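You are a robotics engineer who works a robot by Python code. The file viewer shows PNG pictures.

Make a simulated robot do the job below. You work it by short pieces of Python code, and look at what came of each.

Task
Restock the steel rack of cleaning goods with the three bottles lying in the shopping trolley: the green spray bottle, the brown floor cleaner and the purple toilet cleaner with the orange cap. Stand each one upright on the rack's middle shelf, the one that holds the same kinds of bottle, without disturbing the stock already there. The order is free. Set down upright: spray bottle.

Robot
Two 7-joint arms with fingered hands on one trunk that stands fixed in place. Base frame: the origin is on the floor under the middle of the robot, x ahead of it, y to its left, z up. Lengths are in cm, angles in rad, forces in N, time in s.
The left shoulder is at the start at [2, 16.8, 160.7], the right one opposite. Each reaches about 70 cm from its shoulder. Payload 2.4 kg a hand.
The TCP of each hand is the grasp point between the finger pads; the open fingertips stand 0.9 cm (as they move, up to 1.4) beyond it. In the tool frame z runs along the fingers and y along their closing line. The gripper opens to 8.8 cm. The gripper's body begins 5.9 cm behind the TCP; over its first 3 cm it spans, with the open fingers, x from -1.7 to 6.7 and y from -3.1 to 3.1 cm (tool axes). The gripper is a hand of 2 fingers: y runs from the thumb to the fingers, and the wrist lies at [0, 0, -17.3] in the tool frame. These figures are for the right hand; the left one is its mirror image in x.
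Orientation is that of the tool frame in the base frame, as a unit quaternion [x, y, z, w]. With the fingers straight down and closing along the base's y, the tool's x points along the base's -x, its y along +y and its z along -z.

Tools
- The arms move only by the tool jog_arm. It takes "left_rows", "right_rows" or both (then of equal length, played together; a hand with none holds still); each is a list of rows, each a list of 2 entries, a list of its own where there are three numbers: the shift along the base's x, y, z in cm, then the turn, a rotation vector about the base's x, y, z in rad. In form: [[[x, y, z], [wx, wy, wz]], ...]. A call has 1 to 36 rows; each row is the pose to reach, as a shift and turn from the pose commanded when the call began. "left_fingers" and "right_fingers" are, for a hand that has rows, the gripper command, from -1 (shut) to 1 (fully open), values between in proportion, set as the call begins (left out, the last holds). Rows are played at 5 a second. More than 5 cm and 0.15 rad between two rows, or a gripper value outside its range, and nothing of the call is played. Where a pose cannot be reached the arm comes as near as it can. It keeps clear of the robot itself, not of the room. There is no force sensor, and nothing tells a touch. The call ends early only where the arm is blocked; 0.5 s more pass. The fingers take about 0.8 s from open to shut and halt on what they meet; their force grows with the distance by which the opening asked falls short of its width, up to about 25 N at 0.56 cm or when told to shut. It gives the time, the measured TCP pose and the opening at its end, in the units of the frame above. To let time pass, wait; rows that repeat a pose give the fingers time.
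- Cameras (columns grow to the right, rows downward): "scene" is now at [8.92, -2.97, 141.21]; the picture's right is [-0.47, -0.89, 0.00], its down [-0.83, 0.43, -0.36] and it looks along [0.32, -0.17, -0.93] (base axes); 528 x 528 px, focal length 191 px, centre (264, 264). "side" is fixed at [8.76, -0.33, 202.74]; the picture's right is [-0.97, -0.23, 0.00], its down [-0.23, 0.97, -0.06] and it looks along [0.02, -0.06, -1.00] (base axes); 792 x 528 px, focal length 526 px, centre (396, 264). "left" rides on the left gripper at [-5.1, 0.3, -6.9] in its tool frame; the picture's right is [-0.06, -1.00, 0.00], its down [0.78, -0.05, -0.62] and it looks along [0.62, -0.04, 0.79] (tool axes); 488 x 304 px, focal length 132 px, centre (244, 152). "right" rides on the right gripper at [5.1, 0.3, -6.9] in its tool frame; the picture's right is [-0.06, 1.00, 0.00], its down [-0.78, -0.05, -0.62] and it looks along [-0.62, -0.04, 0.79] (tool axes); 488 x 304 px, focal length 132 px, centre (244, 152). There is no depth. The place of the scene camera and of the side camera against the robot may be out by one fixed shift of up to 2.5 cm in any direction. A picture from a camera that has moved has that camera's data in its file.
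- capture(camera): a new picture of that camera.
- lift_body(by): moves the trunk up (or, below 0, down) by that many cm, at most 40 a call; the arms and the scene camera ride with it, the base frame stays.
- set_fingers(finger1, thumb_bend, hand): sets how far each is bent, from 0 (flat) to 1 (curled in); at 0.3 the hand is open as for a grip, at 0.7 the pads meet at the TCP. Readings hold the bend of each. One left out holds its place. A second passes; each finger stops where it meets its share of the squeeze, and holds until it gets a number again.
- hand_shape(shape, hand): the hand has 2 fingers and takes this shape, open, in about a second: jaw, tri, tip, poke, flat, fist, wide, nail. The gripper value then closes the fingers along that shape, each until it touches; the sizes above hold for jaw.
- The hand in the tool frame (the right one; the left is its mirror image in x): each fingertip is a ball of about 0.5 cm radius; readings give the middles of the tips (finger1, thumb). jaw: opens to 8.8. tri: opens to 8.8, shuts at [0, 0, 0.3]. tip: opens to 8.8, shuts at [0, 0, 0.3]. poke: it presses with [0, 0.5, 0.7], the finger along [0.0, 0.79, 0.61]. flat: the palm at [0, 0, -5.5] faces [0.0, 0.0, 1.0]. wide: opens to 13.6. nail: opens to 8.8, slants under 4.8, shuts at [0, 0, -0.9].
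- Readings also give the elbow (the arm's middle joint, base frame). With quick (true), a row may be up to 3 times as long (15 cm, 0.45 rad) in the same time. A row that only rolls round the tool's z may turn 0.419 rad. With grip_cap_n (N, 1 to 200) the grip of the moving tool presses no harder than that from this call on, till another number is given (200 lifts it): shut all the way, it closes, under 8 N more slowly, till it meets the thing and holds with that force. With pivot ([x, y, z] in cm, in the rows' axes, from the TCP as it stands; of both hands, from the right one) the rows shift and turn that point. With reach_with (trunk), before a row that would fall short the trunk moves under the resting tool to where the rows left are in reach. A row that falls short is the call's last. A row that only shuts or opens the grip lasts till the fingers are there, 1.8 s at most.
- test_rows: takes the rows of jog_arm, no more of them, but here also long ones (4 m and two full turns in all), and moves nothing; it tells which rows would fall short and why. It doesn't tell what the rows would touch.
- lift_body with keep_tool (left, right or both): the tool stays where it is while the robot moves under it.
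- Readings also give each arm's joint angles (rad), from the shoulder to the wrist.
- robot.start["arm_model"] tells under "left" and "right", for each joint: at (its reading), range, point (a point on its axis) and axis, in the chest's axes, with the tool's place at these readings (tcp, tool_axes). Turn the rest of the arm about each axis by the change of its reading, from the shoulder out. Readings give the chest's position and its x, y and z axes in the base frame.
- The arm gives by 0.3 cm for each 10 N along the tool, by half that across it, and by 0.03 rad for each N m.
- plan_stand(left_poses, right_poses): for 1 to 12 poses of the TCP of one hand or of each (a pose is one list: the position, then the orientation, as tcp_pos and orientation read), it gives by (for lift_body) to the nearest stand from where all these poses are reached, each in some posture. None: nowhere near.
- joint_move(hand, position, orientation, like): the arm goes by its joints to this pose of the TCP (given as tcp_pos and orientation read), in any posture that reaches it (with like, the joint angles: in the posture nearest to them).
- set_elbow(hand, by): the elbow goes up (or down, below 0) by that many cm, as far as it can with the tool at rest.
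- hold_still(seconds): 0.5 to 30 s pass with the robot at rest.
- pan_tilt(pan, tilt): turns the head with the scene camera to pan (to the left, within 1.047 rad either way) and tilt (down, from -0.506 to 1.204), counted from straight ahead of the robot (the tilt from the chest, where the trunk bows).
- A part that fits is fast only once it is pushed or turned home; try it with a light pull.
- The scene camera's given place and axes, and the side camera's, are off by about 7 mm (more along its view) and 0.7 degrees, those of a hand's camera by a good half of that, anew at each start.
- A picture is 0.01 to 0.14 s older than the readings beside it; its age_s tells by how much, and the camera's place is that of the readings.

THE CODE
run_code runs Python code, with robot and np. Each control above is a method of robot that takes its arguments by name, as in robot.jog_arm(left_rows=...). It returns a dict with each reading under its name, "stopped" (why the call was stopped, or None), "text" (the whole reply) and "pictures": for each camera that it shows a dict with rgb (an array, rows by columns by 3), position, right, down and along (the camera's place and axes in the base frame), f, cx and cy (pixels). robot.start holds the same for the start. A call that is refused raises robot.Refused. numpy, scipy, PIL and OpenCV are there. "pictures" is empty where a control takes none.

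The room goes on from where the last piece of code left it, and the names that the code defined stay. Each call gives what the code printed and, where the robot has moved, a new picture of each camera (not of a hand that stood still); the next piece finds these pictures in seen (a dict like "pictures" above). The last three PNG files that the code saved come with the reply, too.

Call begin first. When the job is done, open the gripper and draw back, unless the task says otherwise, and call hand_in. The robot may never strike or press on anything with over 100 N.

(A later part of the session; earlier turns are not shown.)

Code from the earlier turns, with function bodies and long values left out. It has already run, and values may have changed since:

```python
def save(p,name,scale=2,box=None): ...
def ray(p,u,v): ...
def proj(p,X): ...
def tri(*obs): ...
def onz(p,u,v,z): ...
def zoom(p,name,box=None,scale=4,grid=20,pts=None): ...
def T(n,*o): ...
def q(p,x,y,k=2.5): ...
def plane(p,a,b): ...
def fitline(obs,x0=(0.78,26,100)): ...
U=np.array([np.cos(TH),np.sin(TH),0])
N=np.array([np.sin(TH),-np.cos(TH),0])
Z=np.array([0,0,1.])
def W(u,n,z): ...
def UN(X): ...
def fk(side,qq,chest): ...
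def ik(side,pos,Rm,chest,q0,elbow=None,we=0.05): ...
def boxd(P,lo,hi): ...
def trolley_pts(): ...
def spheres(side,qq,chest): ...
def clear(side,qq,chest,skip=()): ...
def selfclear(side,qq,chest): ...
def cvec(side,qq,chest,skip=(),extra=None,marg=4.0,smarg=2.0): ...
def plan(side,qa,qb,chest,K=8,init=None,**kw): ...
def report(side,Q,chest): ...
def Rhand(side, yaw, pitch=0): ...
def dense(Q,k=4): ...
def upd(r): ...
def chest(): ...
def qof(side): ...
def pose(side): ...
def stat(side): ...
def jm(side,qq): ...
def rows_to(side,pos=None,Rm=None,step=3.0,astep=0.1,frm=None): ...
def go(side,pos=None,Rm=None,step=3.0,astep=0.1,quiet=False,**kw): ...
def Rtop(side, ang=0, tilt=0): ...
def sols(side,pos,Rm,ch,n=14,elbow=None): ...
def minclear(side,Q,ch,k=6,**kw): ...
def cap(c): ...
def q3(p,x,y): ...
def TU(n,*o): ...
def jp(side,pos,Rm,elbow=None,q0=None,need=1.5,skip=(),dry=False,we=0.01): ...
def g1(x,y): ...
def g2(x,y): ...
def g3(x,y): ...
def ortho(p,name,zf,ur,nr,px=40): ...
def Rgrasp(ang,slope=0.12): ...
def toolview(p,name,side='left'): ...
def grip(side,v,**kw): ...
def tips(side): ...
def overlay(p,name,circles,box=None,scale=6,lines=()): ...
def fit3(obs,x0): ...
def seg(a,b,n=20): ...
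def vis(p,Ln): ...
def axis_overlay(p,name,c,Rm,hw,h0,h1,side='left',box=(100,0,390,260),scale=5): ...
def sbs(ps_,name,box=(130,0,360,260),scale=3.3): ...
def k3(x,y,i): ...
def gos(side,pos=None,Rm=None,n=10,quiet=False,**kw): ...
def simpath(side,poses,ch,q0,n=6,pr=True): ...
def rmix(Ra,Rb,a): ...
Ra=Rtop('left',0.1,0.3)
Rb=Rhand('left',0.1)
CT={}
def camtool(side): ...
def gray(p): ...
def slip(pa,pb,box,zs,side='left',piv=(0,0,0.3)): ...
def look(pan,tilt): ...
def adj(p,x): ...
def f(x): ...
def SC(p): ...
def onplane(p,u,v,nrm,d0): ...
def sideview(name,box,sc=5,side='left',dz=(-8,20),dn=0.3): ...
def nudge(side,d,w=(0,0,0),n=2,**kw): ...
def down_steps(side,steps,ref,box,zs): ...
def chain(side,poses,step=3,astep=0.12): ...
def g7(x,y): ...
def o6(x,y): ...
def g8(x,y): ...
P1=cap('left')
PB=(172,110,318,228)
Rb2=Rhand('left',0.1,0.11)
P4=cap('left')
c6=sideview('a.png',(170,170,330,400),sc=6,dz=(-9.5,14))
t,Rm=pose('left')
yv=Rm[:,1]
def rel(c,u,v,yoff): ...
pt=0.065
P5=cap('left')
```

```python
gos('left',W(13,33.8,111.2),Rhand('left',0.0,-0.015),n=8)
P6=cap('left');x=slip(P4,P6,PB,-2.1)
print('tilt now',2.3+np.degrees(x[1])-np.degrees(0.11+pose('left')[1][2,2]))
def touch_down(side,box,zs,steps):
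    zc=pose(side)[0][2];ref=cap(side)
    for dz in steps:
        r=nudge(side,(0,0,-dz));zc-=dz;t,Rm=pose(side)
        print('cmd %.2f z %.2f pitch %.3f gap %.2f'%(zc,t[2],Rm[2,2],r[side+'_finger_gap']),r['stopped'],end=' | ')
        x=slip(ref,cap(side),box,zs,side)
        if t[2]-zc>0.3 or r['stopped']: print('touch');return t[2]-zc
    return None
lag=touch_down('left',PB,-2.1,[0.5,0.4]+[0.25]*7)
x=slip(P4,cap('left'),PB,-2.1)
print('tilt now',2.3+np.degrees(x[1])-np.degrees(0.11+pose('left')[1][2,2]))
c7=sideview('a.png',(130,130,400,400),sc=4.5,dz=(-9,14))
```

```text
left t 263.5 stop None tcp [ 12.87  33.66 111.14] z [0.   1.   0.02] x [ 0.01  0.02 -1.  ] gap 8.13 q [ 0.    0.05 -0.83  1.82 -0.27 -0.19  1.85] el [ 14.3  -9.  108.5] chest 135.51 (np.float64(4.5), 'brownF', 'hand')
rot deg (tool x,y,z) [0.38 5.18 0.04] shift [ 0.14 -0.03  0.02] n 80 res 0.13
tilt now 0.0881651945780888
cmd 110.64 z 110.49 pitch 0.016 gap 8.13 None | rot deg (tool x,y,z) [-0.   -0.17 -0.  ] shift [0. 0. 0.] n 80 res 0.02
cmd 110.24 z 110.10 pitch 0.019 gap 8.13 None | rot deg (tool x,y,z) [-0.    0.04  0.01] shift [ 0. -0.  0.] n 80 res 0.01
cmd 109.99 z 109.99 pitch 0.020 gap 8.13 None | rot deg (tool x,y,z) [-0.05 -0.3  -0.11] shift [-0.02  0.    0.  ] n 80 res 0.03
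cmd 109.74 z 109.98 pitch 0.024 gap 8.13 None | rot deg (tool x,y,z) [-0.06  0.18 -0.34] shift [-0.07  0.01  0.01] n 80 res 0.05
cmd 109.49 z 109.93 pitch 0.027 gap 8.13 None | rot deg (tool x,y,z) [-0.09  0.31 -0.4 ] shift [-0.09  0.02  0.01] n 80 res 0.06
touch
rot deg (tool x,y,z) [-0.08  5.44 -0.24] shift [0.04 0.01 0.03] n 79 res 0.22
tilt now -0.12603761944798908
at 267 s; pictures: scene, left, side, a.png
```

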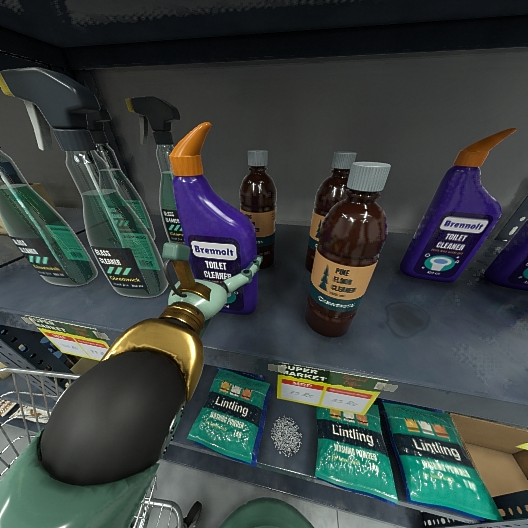

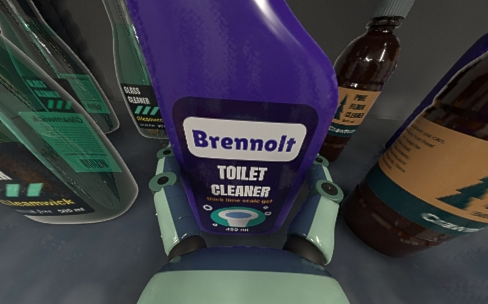

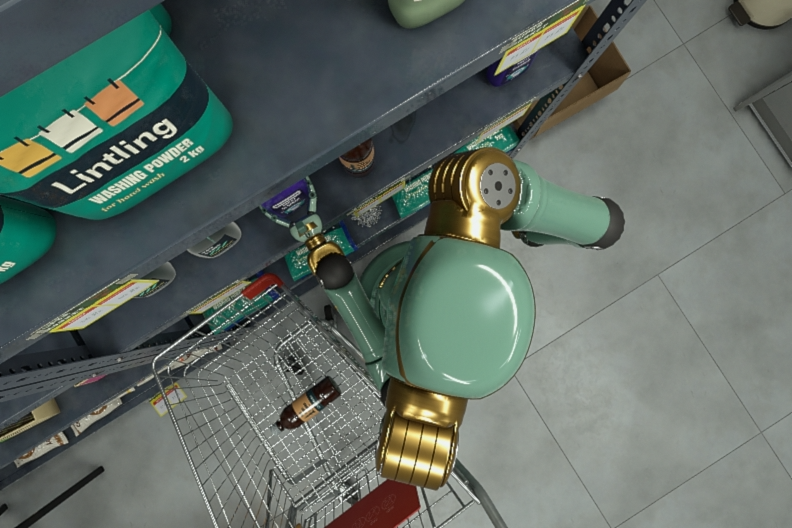

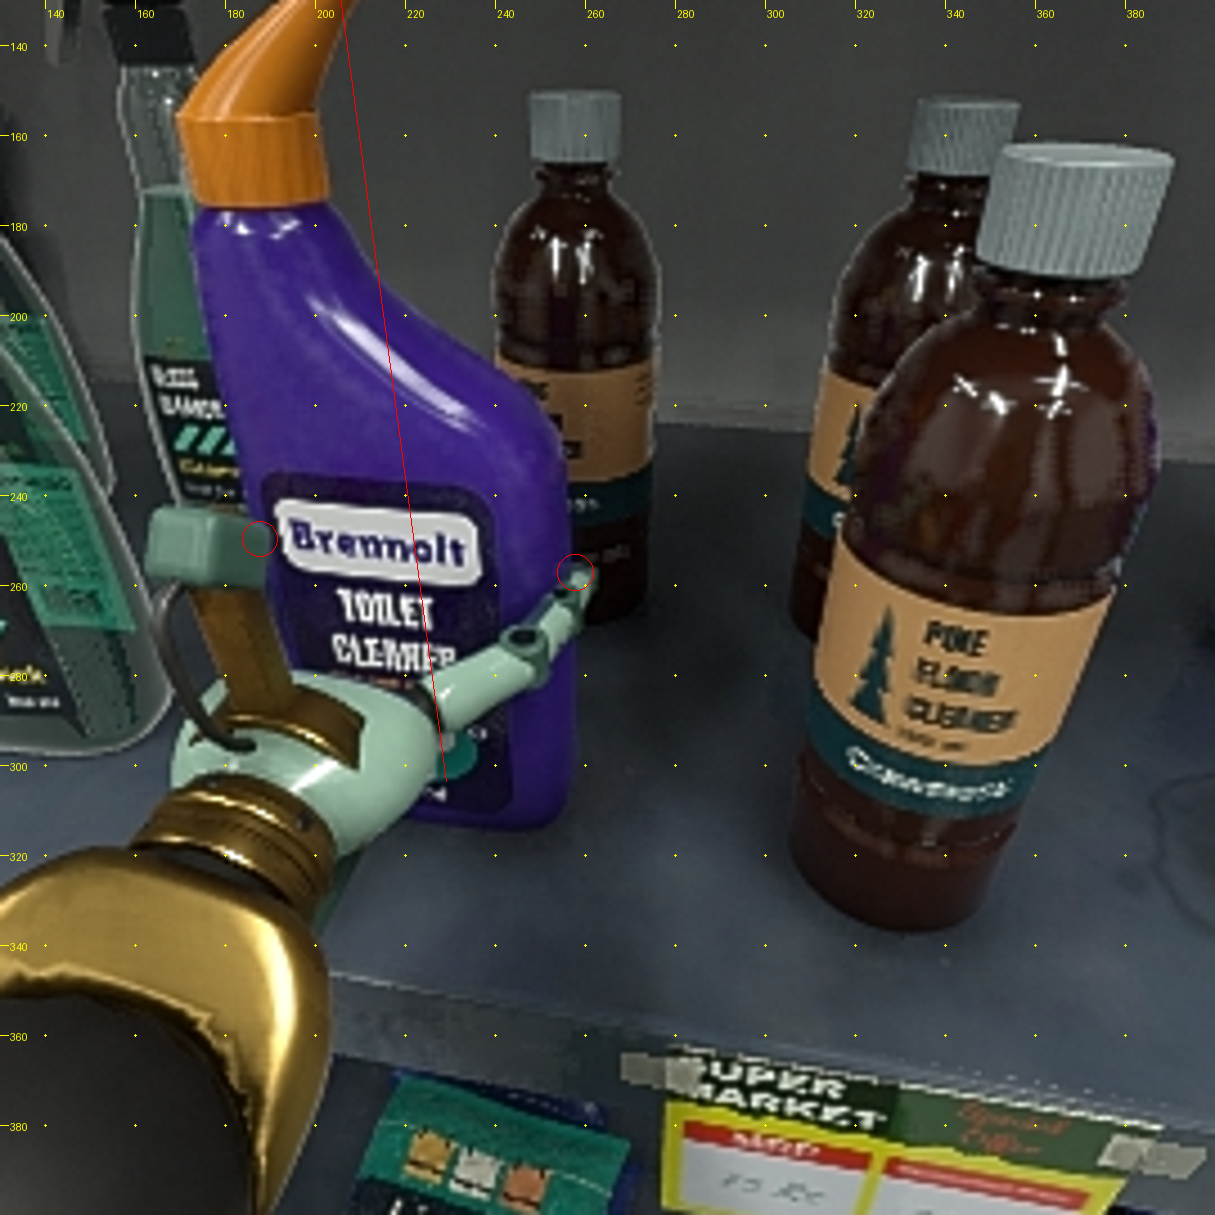

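```python
nudge('left',(0,0,0.35));stat('left')
P7=cap('left')
grip('left',0.36);grip('left',0.55)
P8=cap('left');slip(P7,P8,PB,-2.1);stat('left')
PLEFT=pose('left')
gos('left',W(12.9,28.5,110),Rhand('left',0,0),n=8)
P9=cap('left')
gos('left',W(14.5,22,111),Rhand('left',-0.35),n=8)
gos('left',W(30,16,111),Rhand('left',0),n=10)
zoom(P9,'a.png',scale=3)
```

```text
left t 267.7 stop None tcp [ 12.98  33.57 109.98] z [0.   1.   0.02] x [ 0.    0.02 -1.  ] gap 8.13 q [-0.01  0.04 -0.82  1.77 -0.27 -0.14  1.85] el [ 13.8  -8.8 108.4] chest 135.52 (np.float64(4.7), 'brownF', 'hand')
gap 9.27 [[0.01, 5.15, 0.19], [0.0, -5.2, 0.25]] [0.26, 0.29] None
gap 10.39 [[-0.02, 5.79, -0.18], [0.03, -5.82, -0.26]] [0.18, 0.1] None
rot deg (tool x,y,z) [ 0.06  0.02 -0.43] shift [-0.14  0.04  0.06] n 80 res 0.06
left t 270.0 stop None tcp [ 12.95  33.66 109.74] z [0.   1.   0.02] x [ 0.01  0.02 -1.  ] gap 10.39 q [-0.01  0.04 -0.82  1.77 -0.27 -0.13  1.85] el [ 13.8  -8.8 108.4] chest 135.51 (np.float64(4.7), 'brownF', 'hand')
left t 272.5 stop None tcp [ 12.68  28.52 109.96] z [ 0.  1. -0.] x [-0. -0. -1.] gap 10.39 q [-0.14  0.18 -0.81  1.97 -0.26 -0.18  1.84] el [ 13.7 -13.8 108.8] chest 135.51 (np.float64(4.7), 'brownF', 'hand')
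left t 274.5 stop None tcp [ 14.67  21.98 110.98] z [-0.35  0.94 -0.  ] x [-0. -0. -1.] gap 10.39 q [ 0.16  0.71 -1.06  2.13  0.04  0.02  1.99] el [ 28.  -18.1 113.9] chest 135.65 (np.float64(8.8), 'sprayF', 'hand')
left t 277.6 stop None tcp [ 30.05  16.09 111.  ] z [0. 1. 0.] x [ 0.  0. -1.] gap 10.39 q [-0.21  0.86 -0.48  2.09  0.1   0.17  2.06] el [ 26.5 -25.3 116.8] chest 135.65 (np.float64(13.4), 'mid', 'hand')
at 278 s; pictures: scene, left, side, a.png
```

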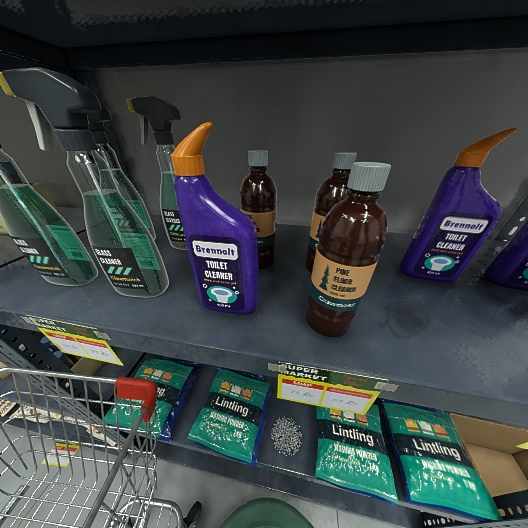

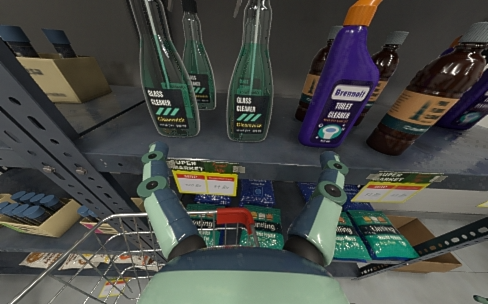

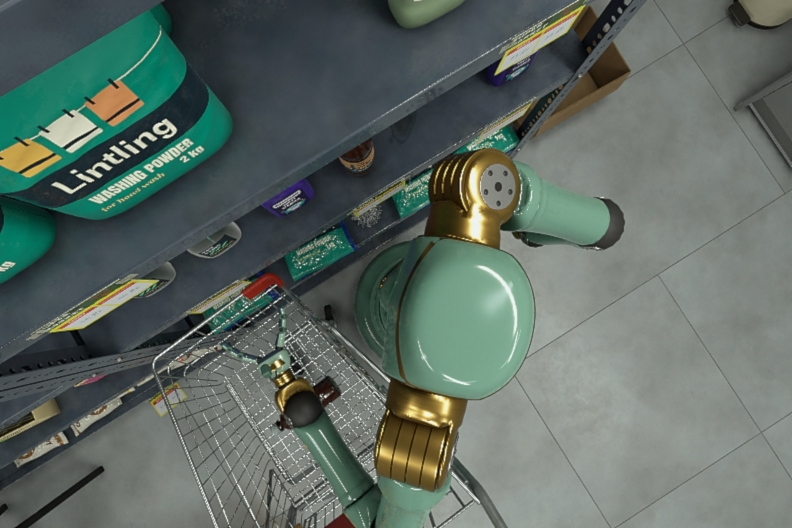

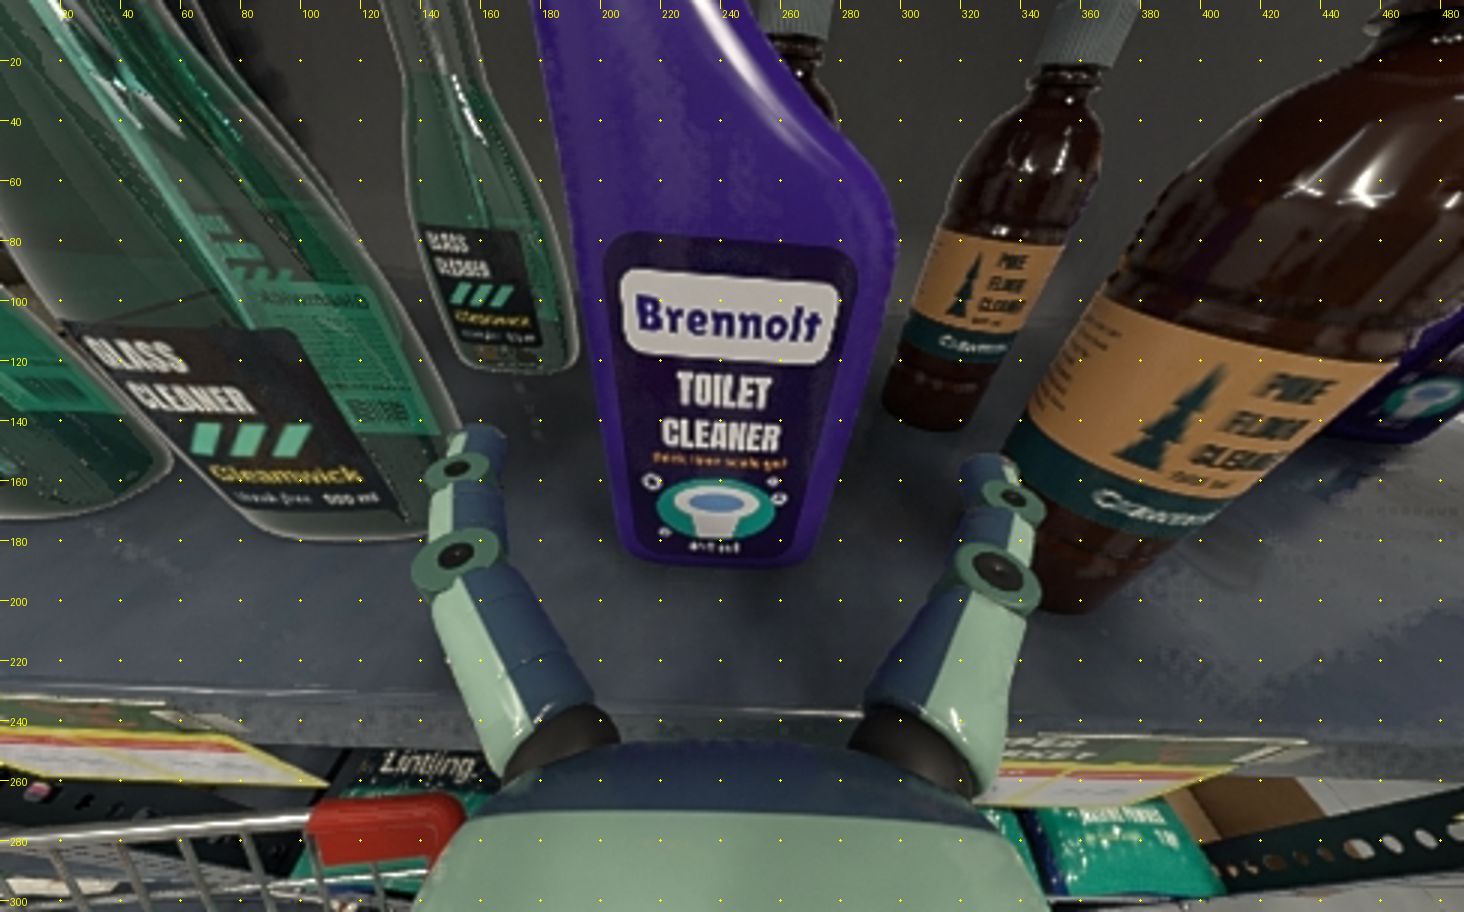

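```python
gos('left',W(42,8,108),Rhand('left',0.1),n=8)
gos('left',W(42,2,103),rmix(Ra,Rb,0.5),n=12)
gos('left',W(42,-4,97),Rtop('left',0.08,0.2),n=14)
r=upd(robot.lift_body(by=17.3));stat('left');stat('right')
zt=112.6
for p_,R_,n_ in [(W(-21,18,110.5),Rhand('right',0.3),12),(W(-12,20.5,zt),Rhand('right',0.95),10),(W(0,21,zt),Rhand('right',0.98),8),(W(10,22,zt),Rhand('right',0.95),8),(W(12,24.5,zt),Rhand('right',0.6),8)]:
    tr=robot.test_rows(right_rows=rows_to('right',p_,R_))['text']
    if not tr.startswith('every row'): print(tr);break
    gos('right',p_,R_,n=n_)
    if clear('right',qof('right'),chest())[0]<2: break
```

```text
left t 279.6 stop None tcp [ 42.     7.86 108.03] z [0.1  0.99 0.  ] x [-0.  0. -1.] gap 10.39 q [-0.26  1.05 -0.34  1.71  0.23  0.59  2.16] el [ 28.9 -27.  120.8] chest 135.68 (np.float64(17.6), 'tagsM', 'hand')
left t 282.2 stop None tcp [ 41.84   1.93 102.84] z [ 0.52  0.63 -0.57] x [-0.59 -0.21 -0.78] gap 10.39 q [-0.6   0.72  0.12  2.14  0.35 -0.54  2.26] el [ 19.5 -29.5 117.3] chest 135.7 (np.float64(18.1), 'trolley', 'upper')
left t 285.3 stop None tcp [41.95 -3.81 97.11] z [ 0.2  -0.01 -0.98] x [-0.98  0.08 -0.2 ] gap 10.39 q [-0.23  0.64  0.05  1.96  0.46 -1.57  2.62] el [ 23.5 -23.3 113.8] chest 135.53 (np.float64(18.0), 'trolley', 'upper')
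left t 287.9 stop None tcp [ 42.04  -3.73 114.39] z [ 0.2  -0.01 -0.98] x [-0.98  0.08 -0.2 ] gap 10.39 q [-0.11  0.14  0.39  1.94  0.08 -1.72  2.09] el [ 16.5 -14.  125.9] chest 152.88 (np.float64(25.7), 'upper', 'fore')
right t 287.9 stop None tcp [-24.08  13.06  98.09] z [ 0.11  0.57 -0.81] x [0.16 0.8  0.58] gap 10.41 q [-1.04  0.09  0.02  1.3   0.91  0.39  1.29] el [-28.   -0.3 137. ] chest 152.88 (np.float64(9.4), 'tagsM', 'hand')
right t 290.6 stop None tcp [-21.07  18.05 110.62] z [0.29 0.96 0.  ] x [ 0. -0.  1.] gap 10.41 q [-0.98  0.1  -0.05  1.16  0.61  1.42  1.48] el [-27.2   0.3 135.8] chest 152.89 (np.float64(10.7), 'mid', 'hand')
right t 293.1 stop None tcp [-11.9  20.5 112.5] z [0.82 0.58 0.  ] x [-0. -0.  1.] gap 10.41 q [-0.98  0.43 -0.22  1.4   0.34  1.22  1.5 ] el [-31.6   7.6 136.7] chest 152.89 (np.float64(10.2), 'upper', 'upper')
right t 295.8 stop None tcp [  0.23  20.99 112.61] z [ 0.83  0.56 -0.  ] x [0.   0.01 1.  ] gap 10.41 q [-0.82  0.31 -0.3   1.58  0.31  0.87  1.36] el [-27.7   6.6 133.2] chest 152.85 (np.float64(3.8), 'brownF', 'hand')
right t 297.7 stop None tcp [  9.88  21.81 112.61] z [0.81 0.58 0.  ] x [-0. -0.  1.] gap 10.41 q [-0.62  0.13 -0.34  1.56  0.3   0.68  1.24] el [-21.9   5.5 129.3] chest 152.79 (np.float64(4.9), 'brownF', 'hand')
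right t 300.0 stop None tcp [ 12.08  24.66 112.61] z [0.56 0.83 0.  ] x [ 0. -0.  1.] gap 10.41 q [-0.52 -0.08 -0.32  1.46  0.61  0.79  0.86] el [-16.    3.  128.3] chest 152.83 (np.float64(5.0), 'brownF', 'hand')
at 300 s; pictures: scene, right, left, side
```

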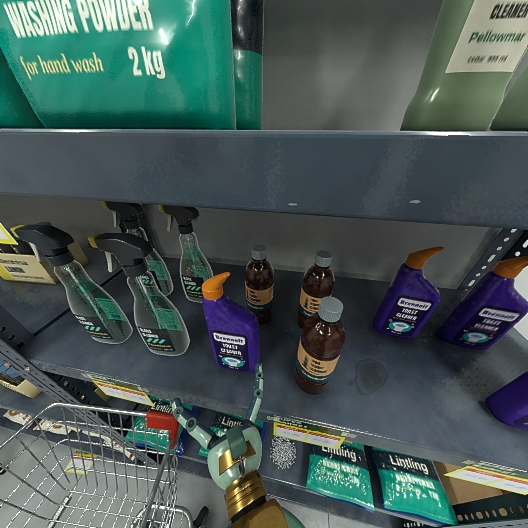

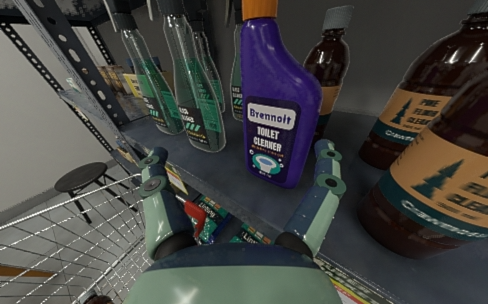

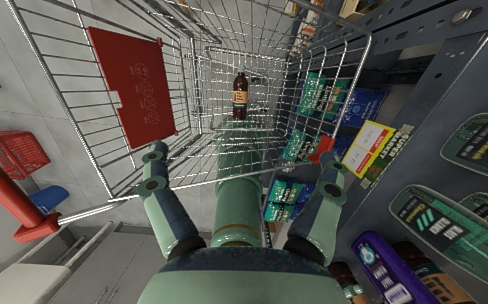

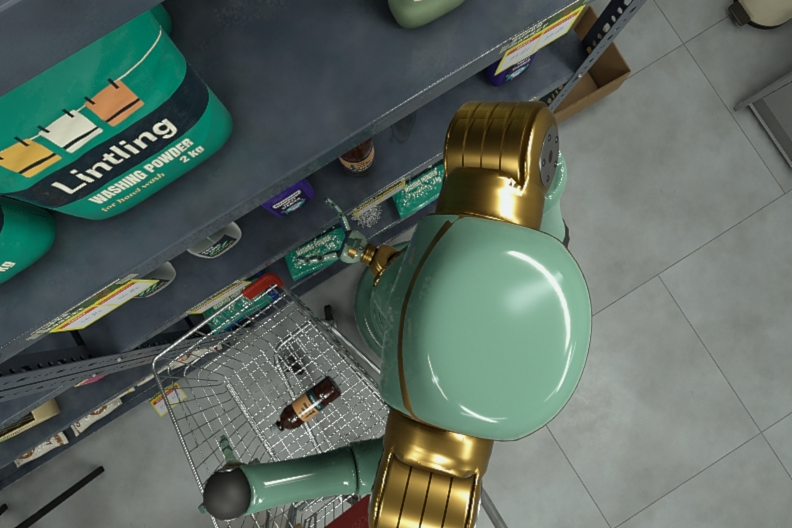

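```python
pr=W(12.85,33.6,zt);Rr0=Rhand('right',0.01)
print(robot.test_rows(right_rows=rows_to('right',pr-N*4.4,Rr0))['text'].split('\n')[0])
gos('right',pr-N*4.4,Rr0,n=12)
CT['right']=camtool('right')
H7=cap('right')
c0=W(12.85,33.95,zt)
lines=[[c0+U*y+Z*h for h in(-11.8,1.5)] for y in(-4.3,0,4.3)]+[[c0+U*y for y in(-4.3,4.3)]]+[[c0-N*2.1+Z*h for h in(-11.8,1.5)]]
overlay(H7,'a.png',[(x,0.5) for x in tips('right')],(100,0,390,260),5,lines)
```

```text
every row is in reach
right t 304.2 stop None tcp [ 12.74  29.2  112.68] z [ 0.01  1.   -0.  ] x [-0.  0.  1.] gap 10.41 q [-0.12 -0.06 -0.64  1.18  1.39  1.48  0.46] el [ -9.   10.2 125.8] chest 152.83 (np.float64(4.2), 'brownF', 'hand')
at 304 s; pictures: scene, right, side, a.png
```

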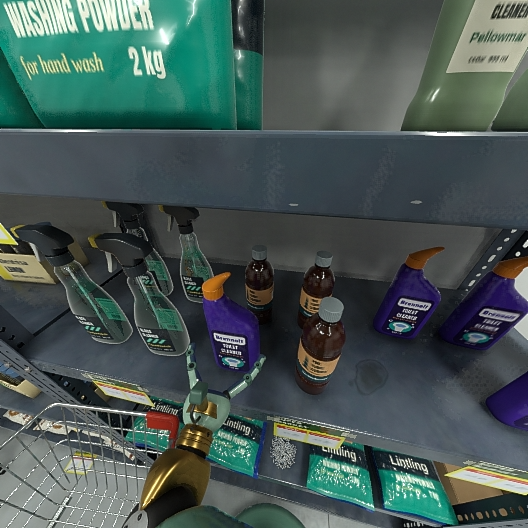

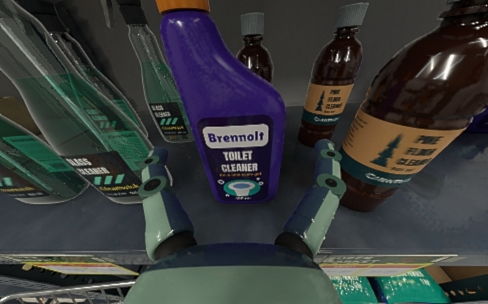

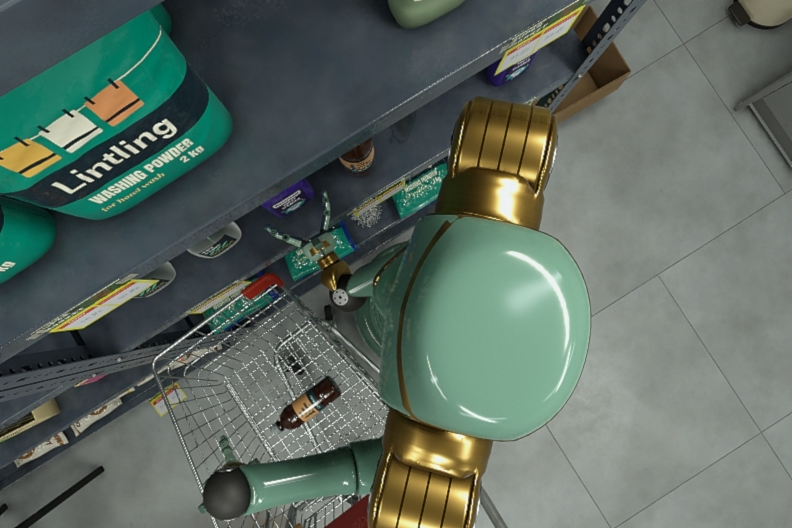

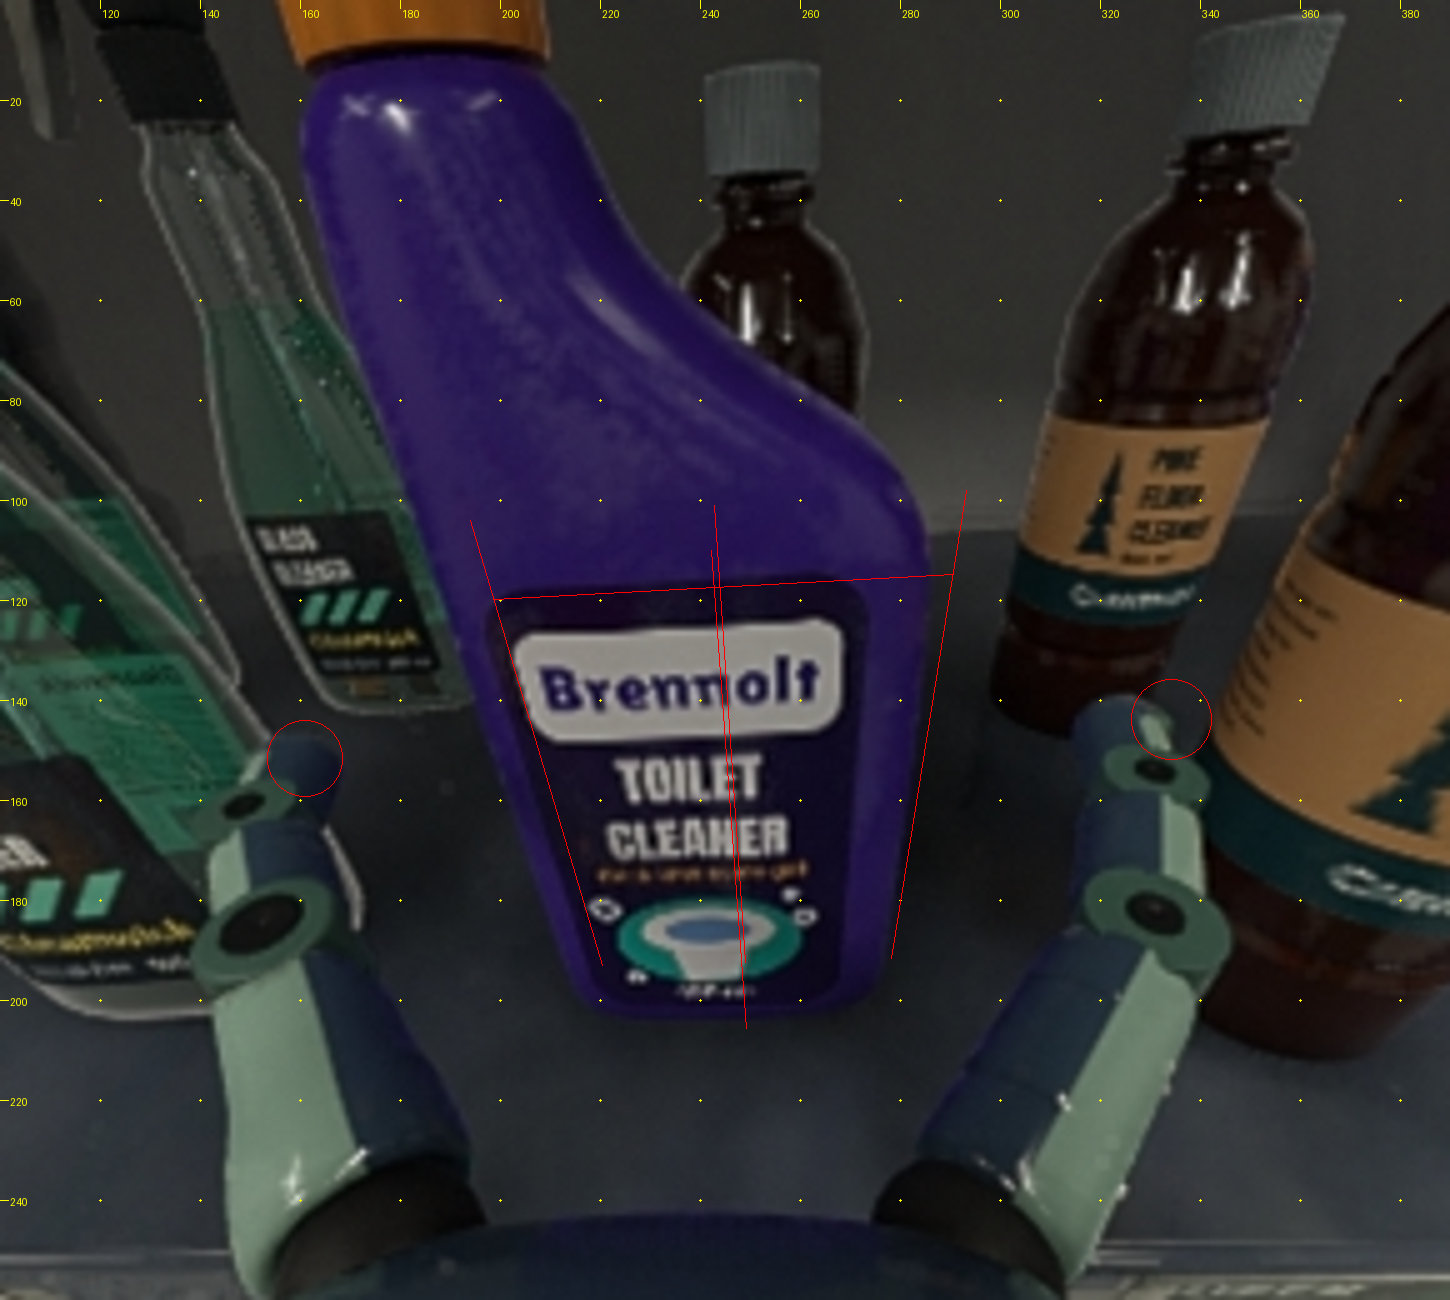

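```python
pr=W(13.2,33.75,112.1)
gos('right',pr-N*4.0,Rr0,n=3)
gos('right',pr,Rr0,n=8)
H8=cap('right')
r=grip('right',-1);stat('right')
for i in range(2):
    r=upd(robot.hold_still(seconds=0.6));print(r['right_finger_gap'],r['right_fingertips'],r['right_bend'])
H9=cap('right');RB=(185,150,295,235)
slip(H8,H9,RB,-2.0,'right');sbs([H8,H9],'a.png')
```

```text
right t 305.0 stop None tcp [ 13.1   29.78 112.01] z [ 0.01  1.   -0.  ] x [-0.  0.  1.] gap 10.41 q [-0.07 -0.06 -0.67  1.11  1.43  1.49  0.48] el [ -8.1  10.8 126. ] chest 152.82 (np.float64(4.7), 'brownF', 'hand')
right t 307.0 stop None tcp [ 13.17  33.64 112.15] z [ 0.01  1.   -0.  ] x [-0.  0.  1.] gap 10.41 q [-0.02 -0.02 -0.61  1.11  1.47  1.42  0.48] el [ -7.9  12.8 125.8] chest 152.82 (np.float64(4.7), 'brownF', 'hand')
gap 8.23 [[0.04, 4.59, 0.28], [0.0, -4.53, 0.45]] [0.33, 0.32] None
right t 308.5 stop None tcp [ 13.2   33.61 112.13] z [ 0.  1. -0.] x [-0. -0.  1.] gap 8.23 q [-0.02 -0.02 -0.61  1.11  1.47  1.42  0.48] el [ -7.9  12.8 125.8] chest 152.82 (np.float64(4.8), 'brownF', 'hand')
8.2 [[0.04, 4.59, 0.28], [0.0, -4.53, 0.45]] [0.33, 0.32]
8.2 [[0.04, 4.59, 0.28], [0.0, -4.53, 0.45]] [0.33, 0.32]
rot deg (tool x,y,z) [-0.5  -0.01  0.03] shift [ 0.01 -0.01  0.04] n 80 res 0.06
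at 310 s; pictures: scene, right, side, a.png
```

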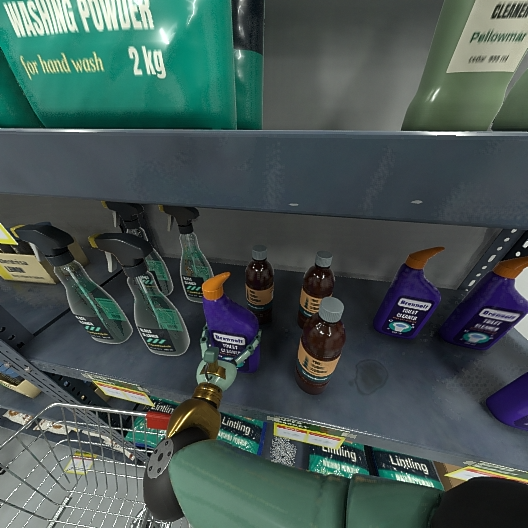

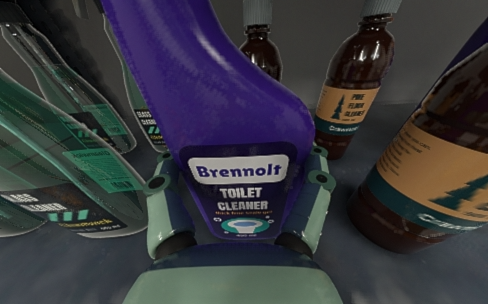

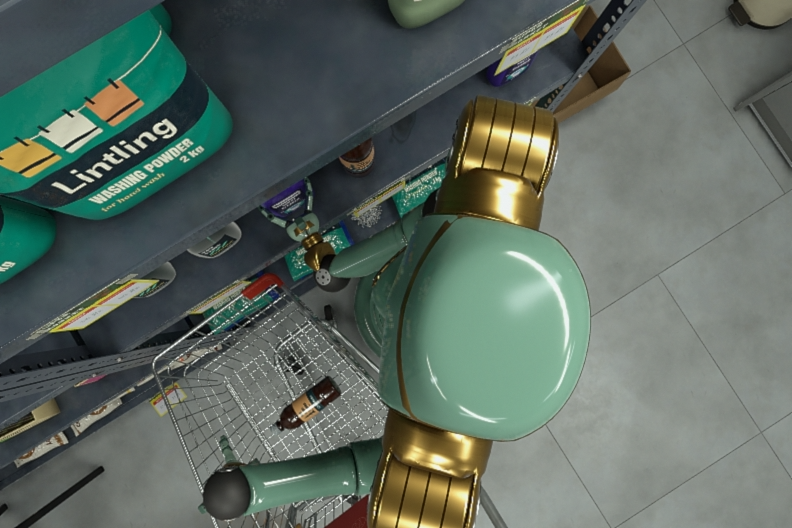

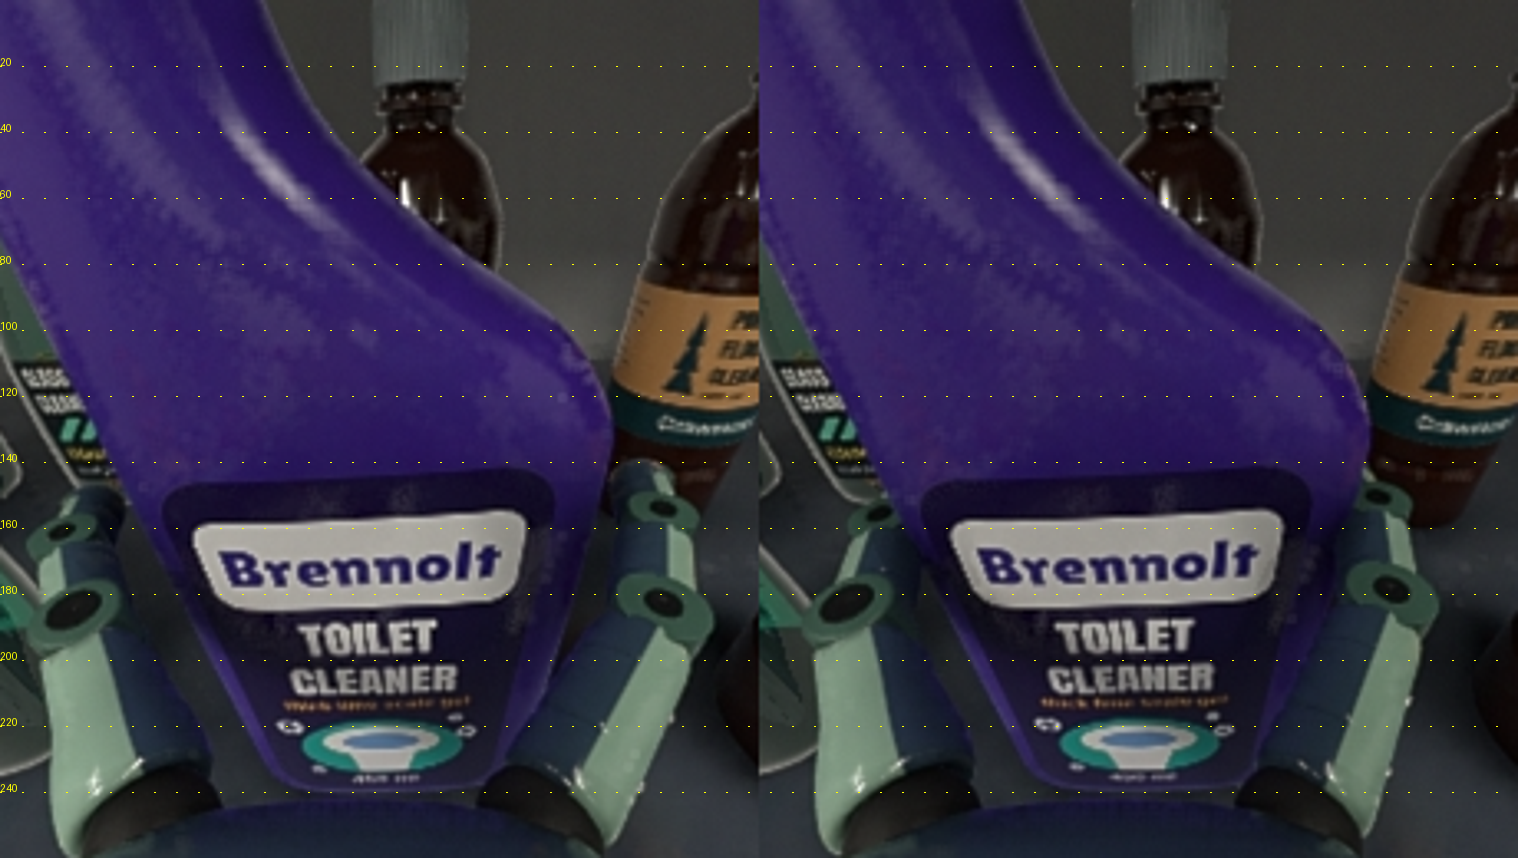

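```python
gos('right',pr+Z*1.8,Rr0,n=6)
r=upd(robot.hold_still(seconds=1.5));print(r['right_finger_gap'],r['right_fingertips'],r['right_bend'])
H10=cap('right');slip(H9,H10,RB,-2.0,'right');sbs([H9,H10],'a.png')
```

```text
right t 311.1 stop None tcp [ 13.34  33.84 113.81] z [0.02 1.   0.  ] x [-0. -0.  1.] gap 8.2 q [-0.06  0.01 -0.61  1.23  1.47  1.41  0.4 ] el [ -8.8  13.  125.9] chest 152.83 (np.float64(4.9), 'brownF', 'hand')
8.19 [[0.04, 4.59, 0.28], [0.0, -4.53, 0.45]] [0.33, 0.33]
rot deg (tool x,y,z) [ 0.08 -3.29 -0.13] shift [-0.08 -0.01  0.  ] n 80 res 0.08
at 313 s; pictures: scene, right, side, a.png
```

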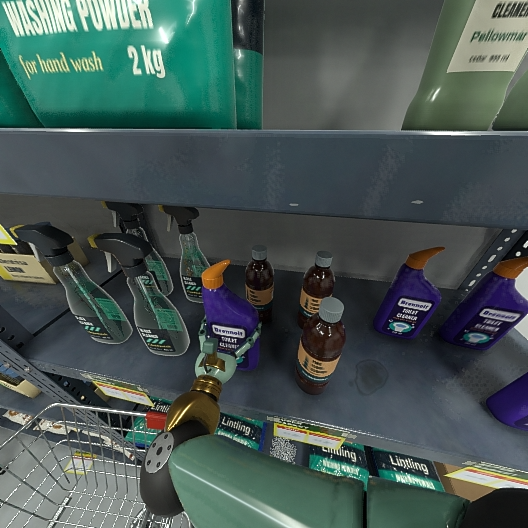

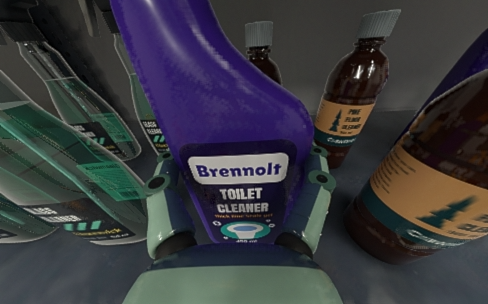

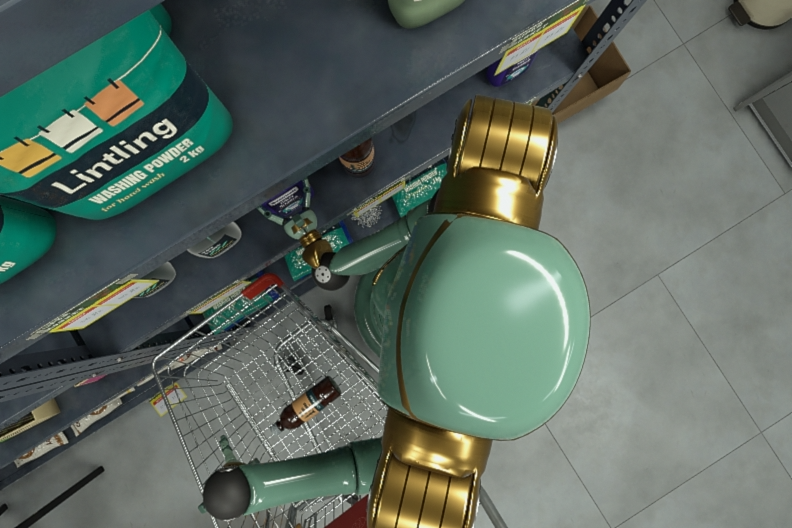

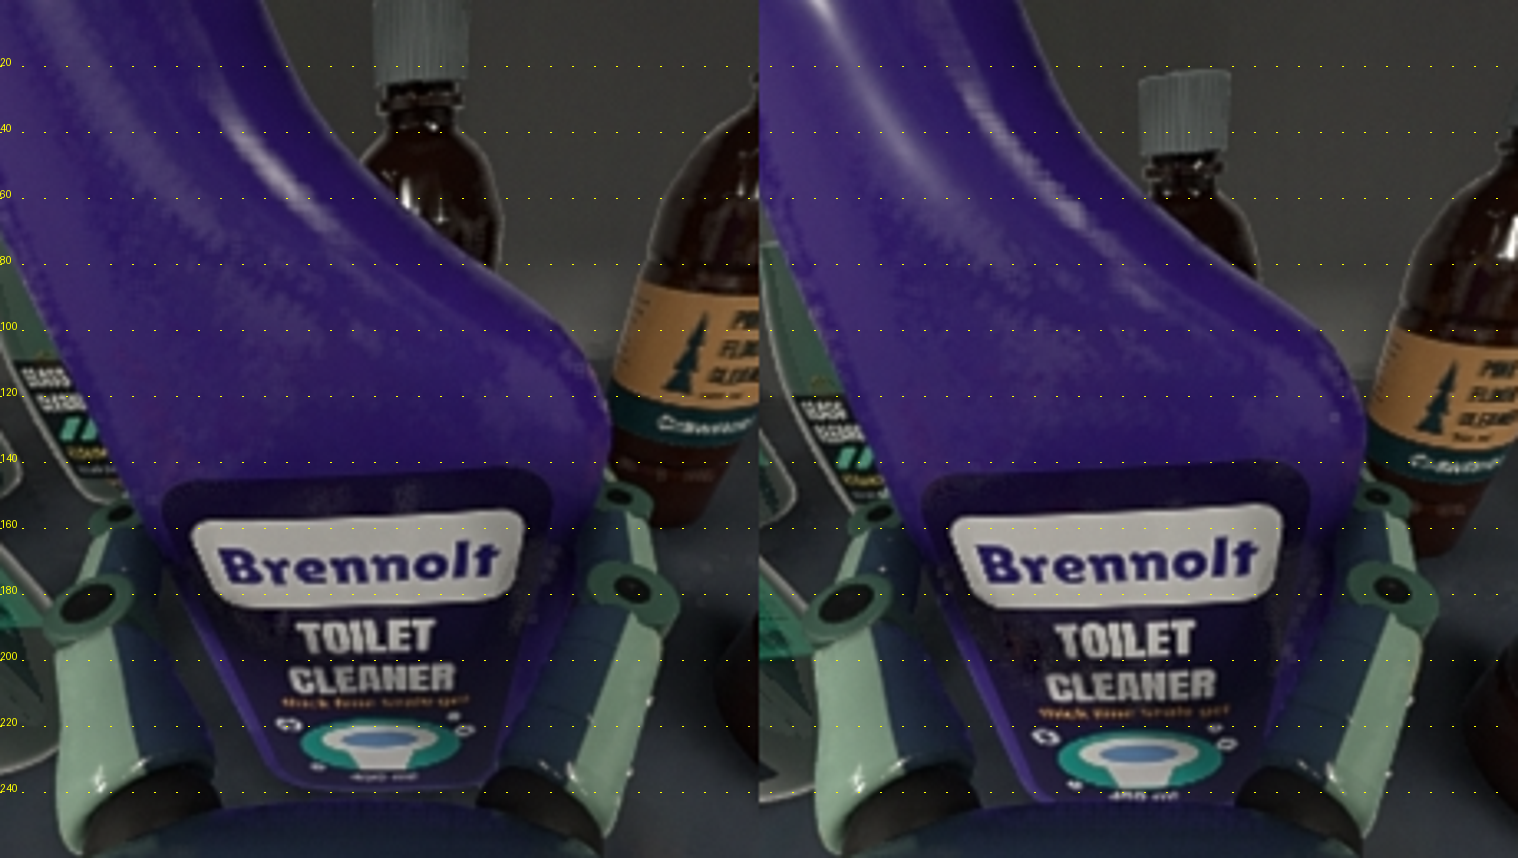

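```python
zc=114.1
CARRY=[(W(13.5,28.5,zc),Rhand('right',0.35),12),(W(12,23,zc),Rhand('right',0.9),14),(W(0,21,zc),Rhand('right',0.98),14)]
def run_path(path,ref,box):
    for p_,R_,n_ in path:
        tr=robot.test_rows(right_rows=rows_to('right',p_,R_))['text']
        if not tr.startswith('every row'): print(tr);return False
        r=gos('right',p_,R_,n=n_);x=slip(ref,cap('right'),box,-2.0,'right')
        if r['stopped'] or clear('right',qof('right'),chest())[0]<2 or abs(x[3])>0.7 or abs(x[5])>0.4: return False
    return True
print(run_path(CARRY,H9,RB))
```

```text
right t 315.4 stop None tcp [ 13.56  28.44 114.09] z [ 0.34  0.94 -0.  ] x [0.01 0.   1.  ] gap 8.18 q [-0.2   0.17 -0.78  1.45  1.42  1.27  0.39] el [-14.7  12.8 126.1] chest 152.78 (np.float64(5.4), 'brownF', 'hand')
rot deg (tool x,y,z) [ 0.13 -3.28 -0.11] shift [-0.09 -0.01  0.01] n 80 res 0.07
right t 318.7 stop None tcp [ 11.73  22.99 114.23] z [0.78 0.62 0.  ] x [-0.  0.  1.] gap 8.19 q [-0.27  0.5  -0.98  1.63  1.26  1.02  0.6 ] el [-21.7  17.1 128.5] chest 152.87 (np.float64(4.0), 'tagR', 'upper')
rot deg (tool x,y,z) [ 0.06 -4.32 -0.32] shift [-0.12 -0.01  0.02] n 80 res 0.1
right t 321.9 stop None tcp [  0.06  21.11 114.  ] z [ 0.83  0.55 -0.  ] x [ 0. -0.  1.] gap 8.19 q [-0.45  0.78 -1.08  1.67  1.12  1.24  0.82] el [-28.5  19.9 133.4] chest 152.8 (np.float64(1.5), 'upper', 'upper')
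rot deg (tool x,y,z) [ 0.18 -4.13 -0.19] shift [-0.12 -0.01  0.02] n 80 res 0.11
False
at 322 s; pictures: scene, right, side
```

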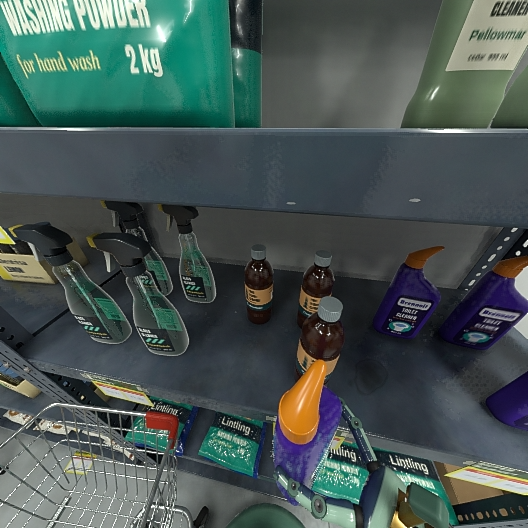

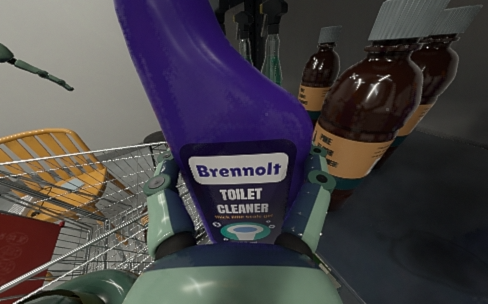

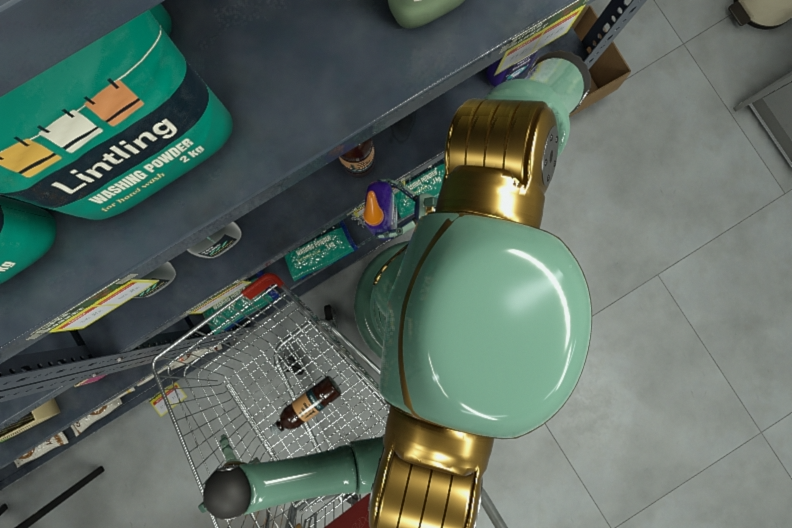

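```python
t0_,R0_=W(0,21,zc),Rhand('right',0.98)
for el in((-30,15.5,133.5),(-30,11,133.5),(-29,6,133.5)):
    qq=jp('right',t0_,R0_,elbow=el,dry=True)
    mid=fk('right',(qq+qof('right'))/2,chest())[0];print('mid dev',np.linalg.norm(mid-t0_))
    jp('right',t0_,R0_,elbow=el,need=1.0)
    slip(H9,cap('right'),RB,-2.0,'right')
```

```text
plan [-0.64  0.66 -0.78  1.67  0.92  1.08  0.92] err 0.0 (np.float64(1.5), 'upper', 'upper') 6.3
mid dev 0.27137858448975644
 plan [-0.64  0.66 -0.78  1.67  0.92  1.08  0.92] err 0.0 (np.float64(1.5), 'upper', 'upper') 6.3
right t 323.4 stop None tcp [  0.04  20.97 114.11] z [ 0.83  0.56 -0.  ] x [-0. -0.  1.] gap 8.18 q [-0.63  0.67 -0.79  1.67  0.93  1.09  0.92] el [-29.4  15.7 133.5] chest 152.86 (np.float64(3.6), 'brownF', 'hand')
rot deg (tool x,y,z) [ 0.33 -5.08 -0.2 ] shift [-0.14 -0.02  0.03] n 80 res 0.12
 plan [-0.77  0.51 -0.53  1.67  0.67  0.94  1.08] err 0.0 (np.float64(3.6), 'brownF', 'hand') 6.3
mid dev 0.30194874867800187
 plan [-0.77  0.51 -0.53  1.67  0.67  0.94  1.08] err 0.0 (np.float64(3.6), 'brownF', 'hand') 6.3
right t 324.4 stop None tcp [ -0.01  20.96 114.02] z [ 0.83  0.56 -0.  ] x [-0.  0.  1.] gap 8.18 q [-0.77  0.52 -0.54  1.67  0.68  0.95  1.08] el [-29.7  11.4 134. ] chest 152.87 (np.float64(3.7), 'brownF', 'hand')
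rot deg (tool x,y,z) [ 0.28 -4.92 -0.21] shift [-0.14 -0.02  0.03] n 80 res 0.12
 plan [-0.86  0.32 -0.29  1.67  0.32  0.83  1.33] err 0.0 (np.float64(3.6), 'brownF', 'hand') 6.3
mid dev 0.3737464554511292
 plan [-0.86  0.32 -0.29  1.67  0.32  0.83  1.33] err 0.0 (np.float64(3.6), 'brownF', 'hand') 6.3
right t 325.4 stop None tcp [ -0.05  20.95 114.02] z [ 0.83  0.56 -0.  ] x [0. 0. 1.] gap 8.18 q [-0.86  0.33 -0.28  1.67  0.31  0.84  1.35] el [-28.7   6.3 134.2] chest 152.89 (np.float64(3.7), 'brownF', 'hand')
rot deg (tool x,y,z) [ 0.2  -4.12 -0.17] shift [-0.14 -0.03  0.04] n 80 res 0.09
at 325 s; pictures: scene, right, side
```

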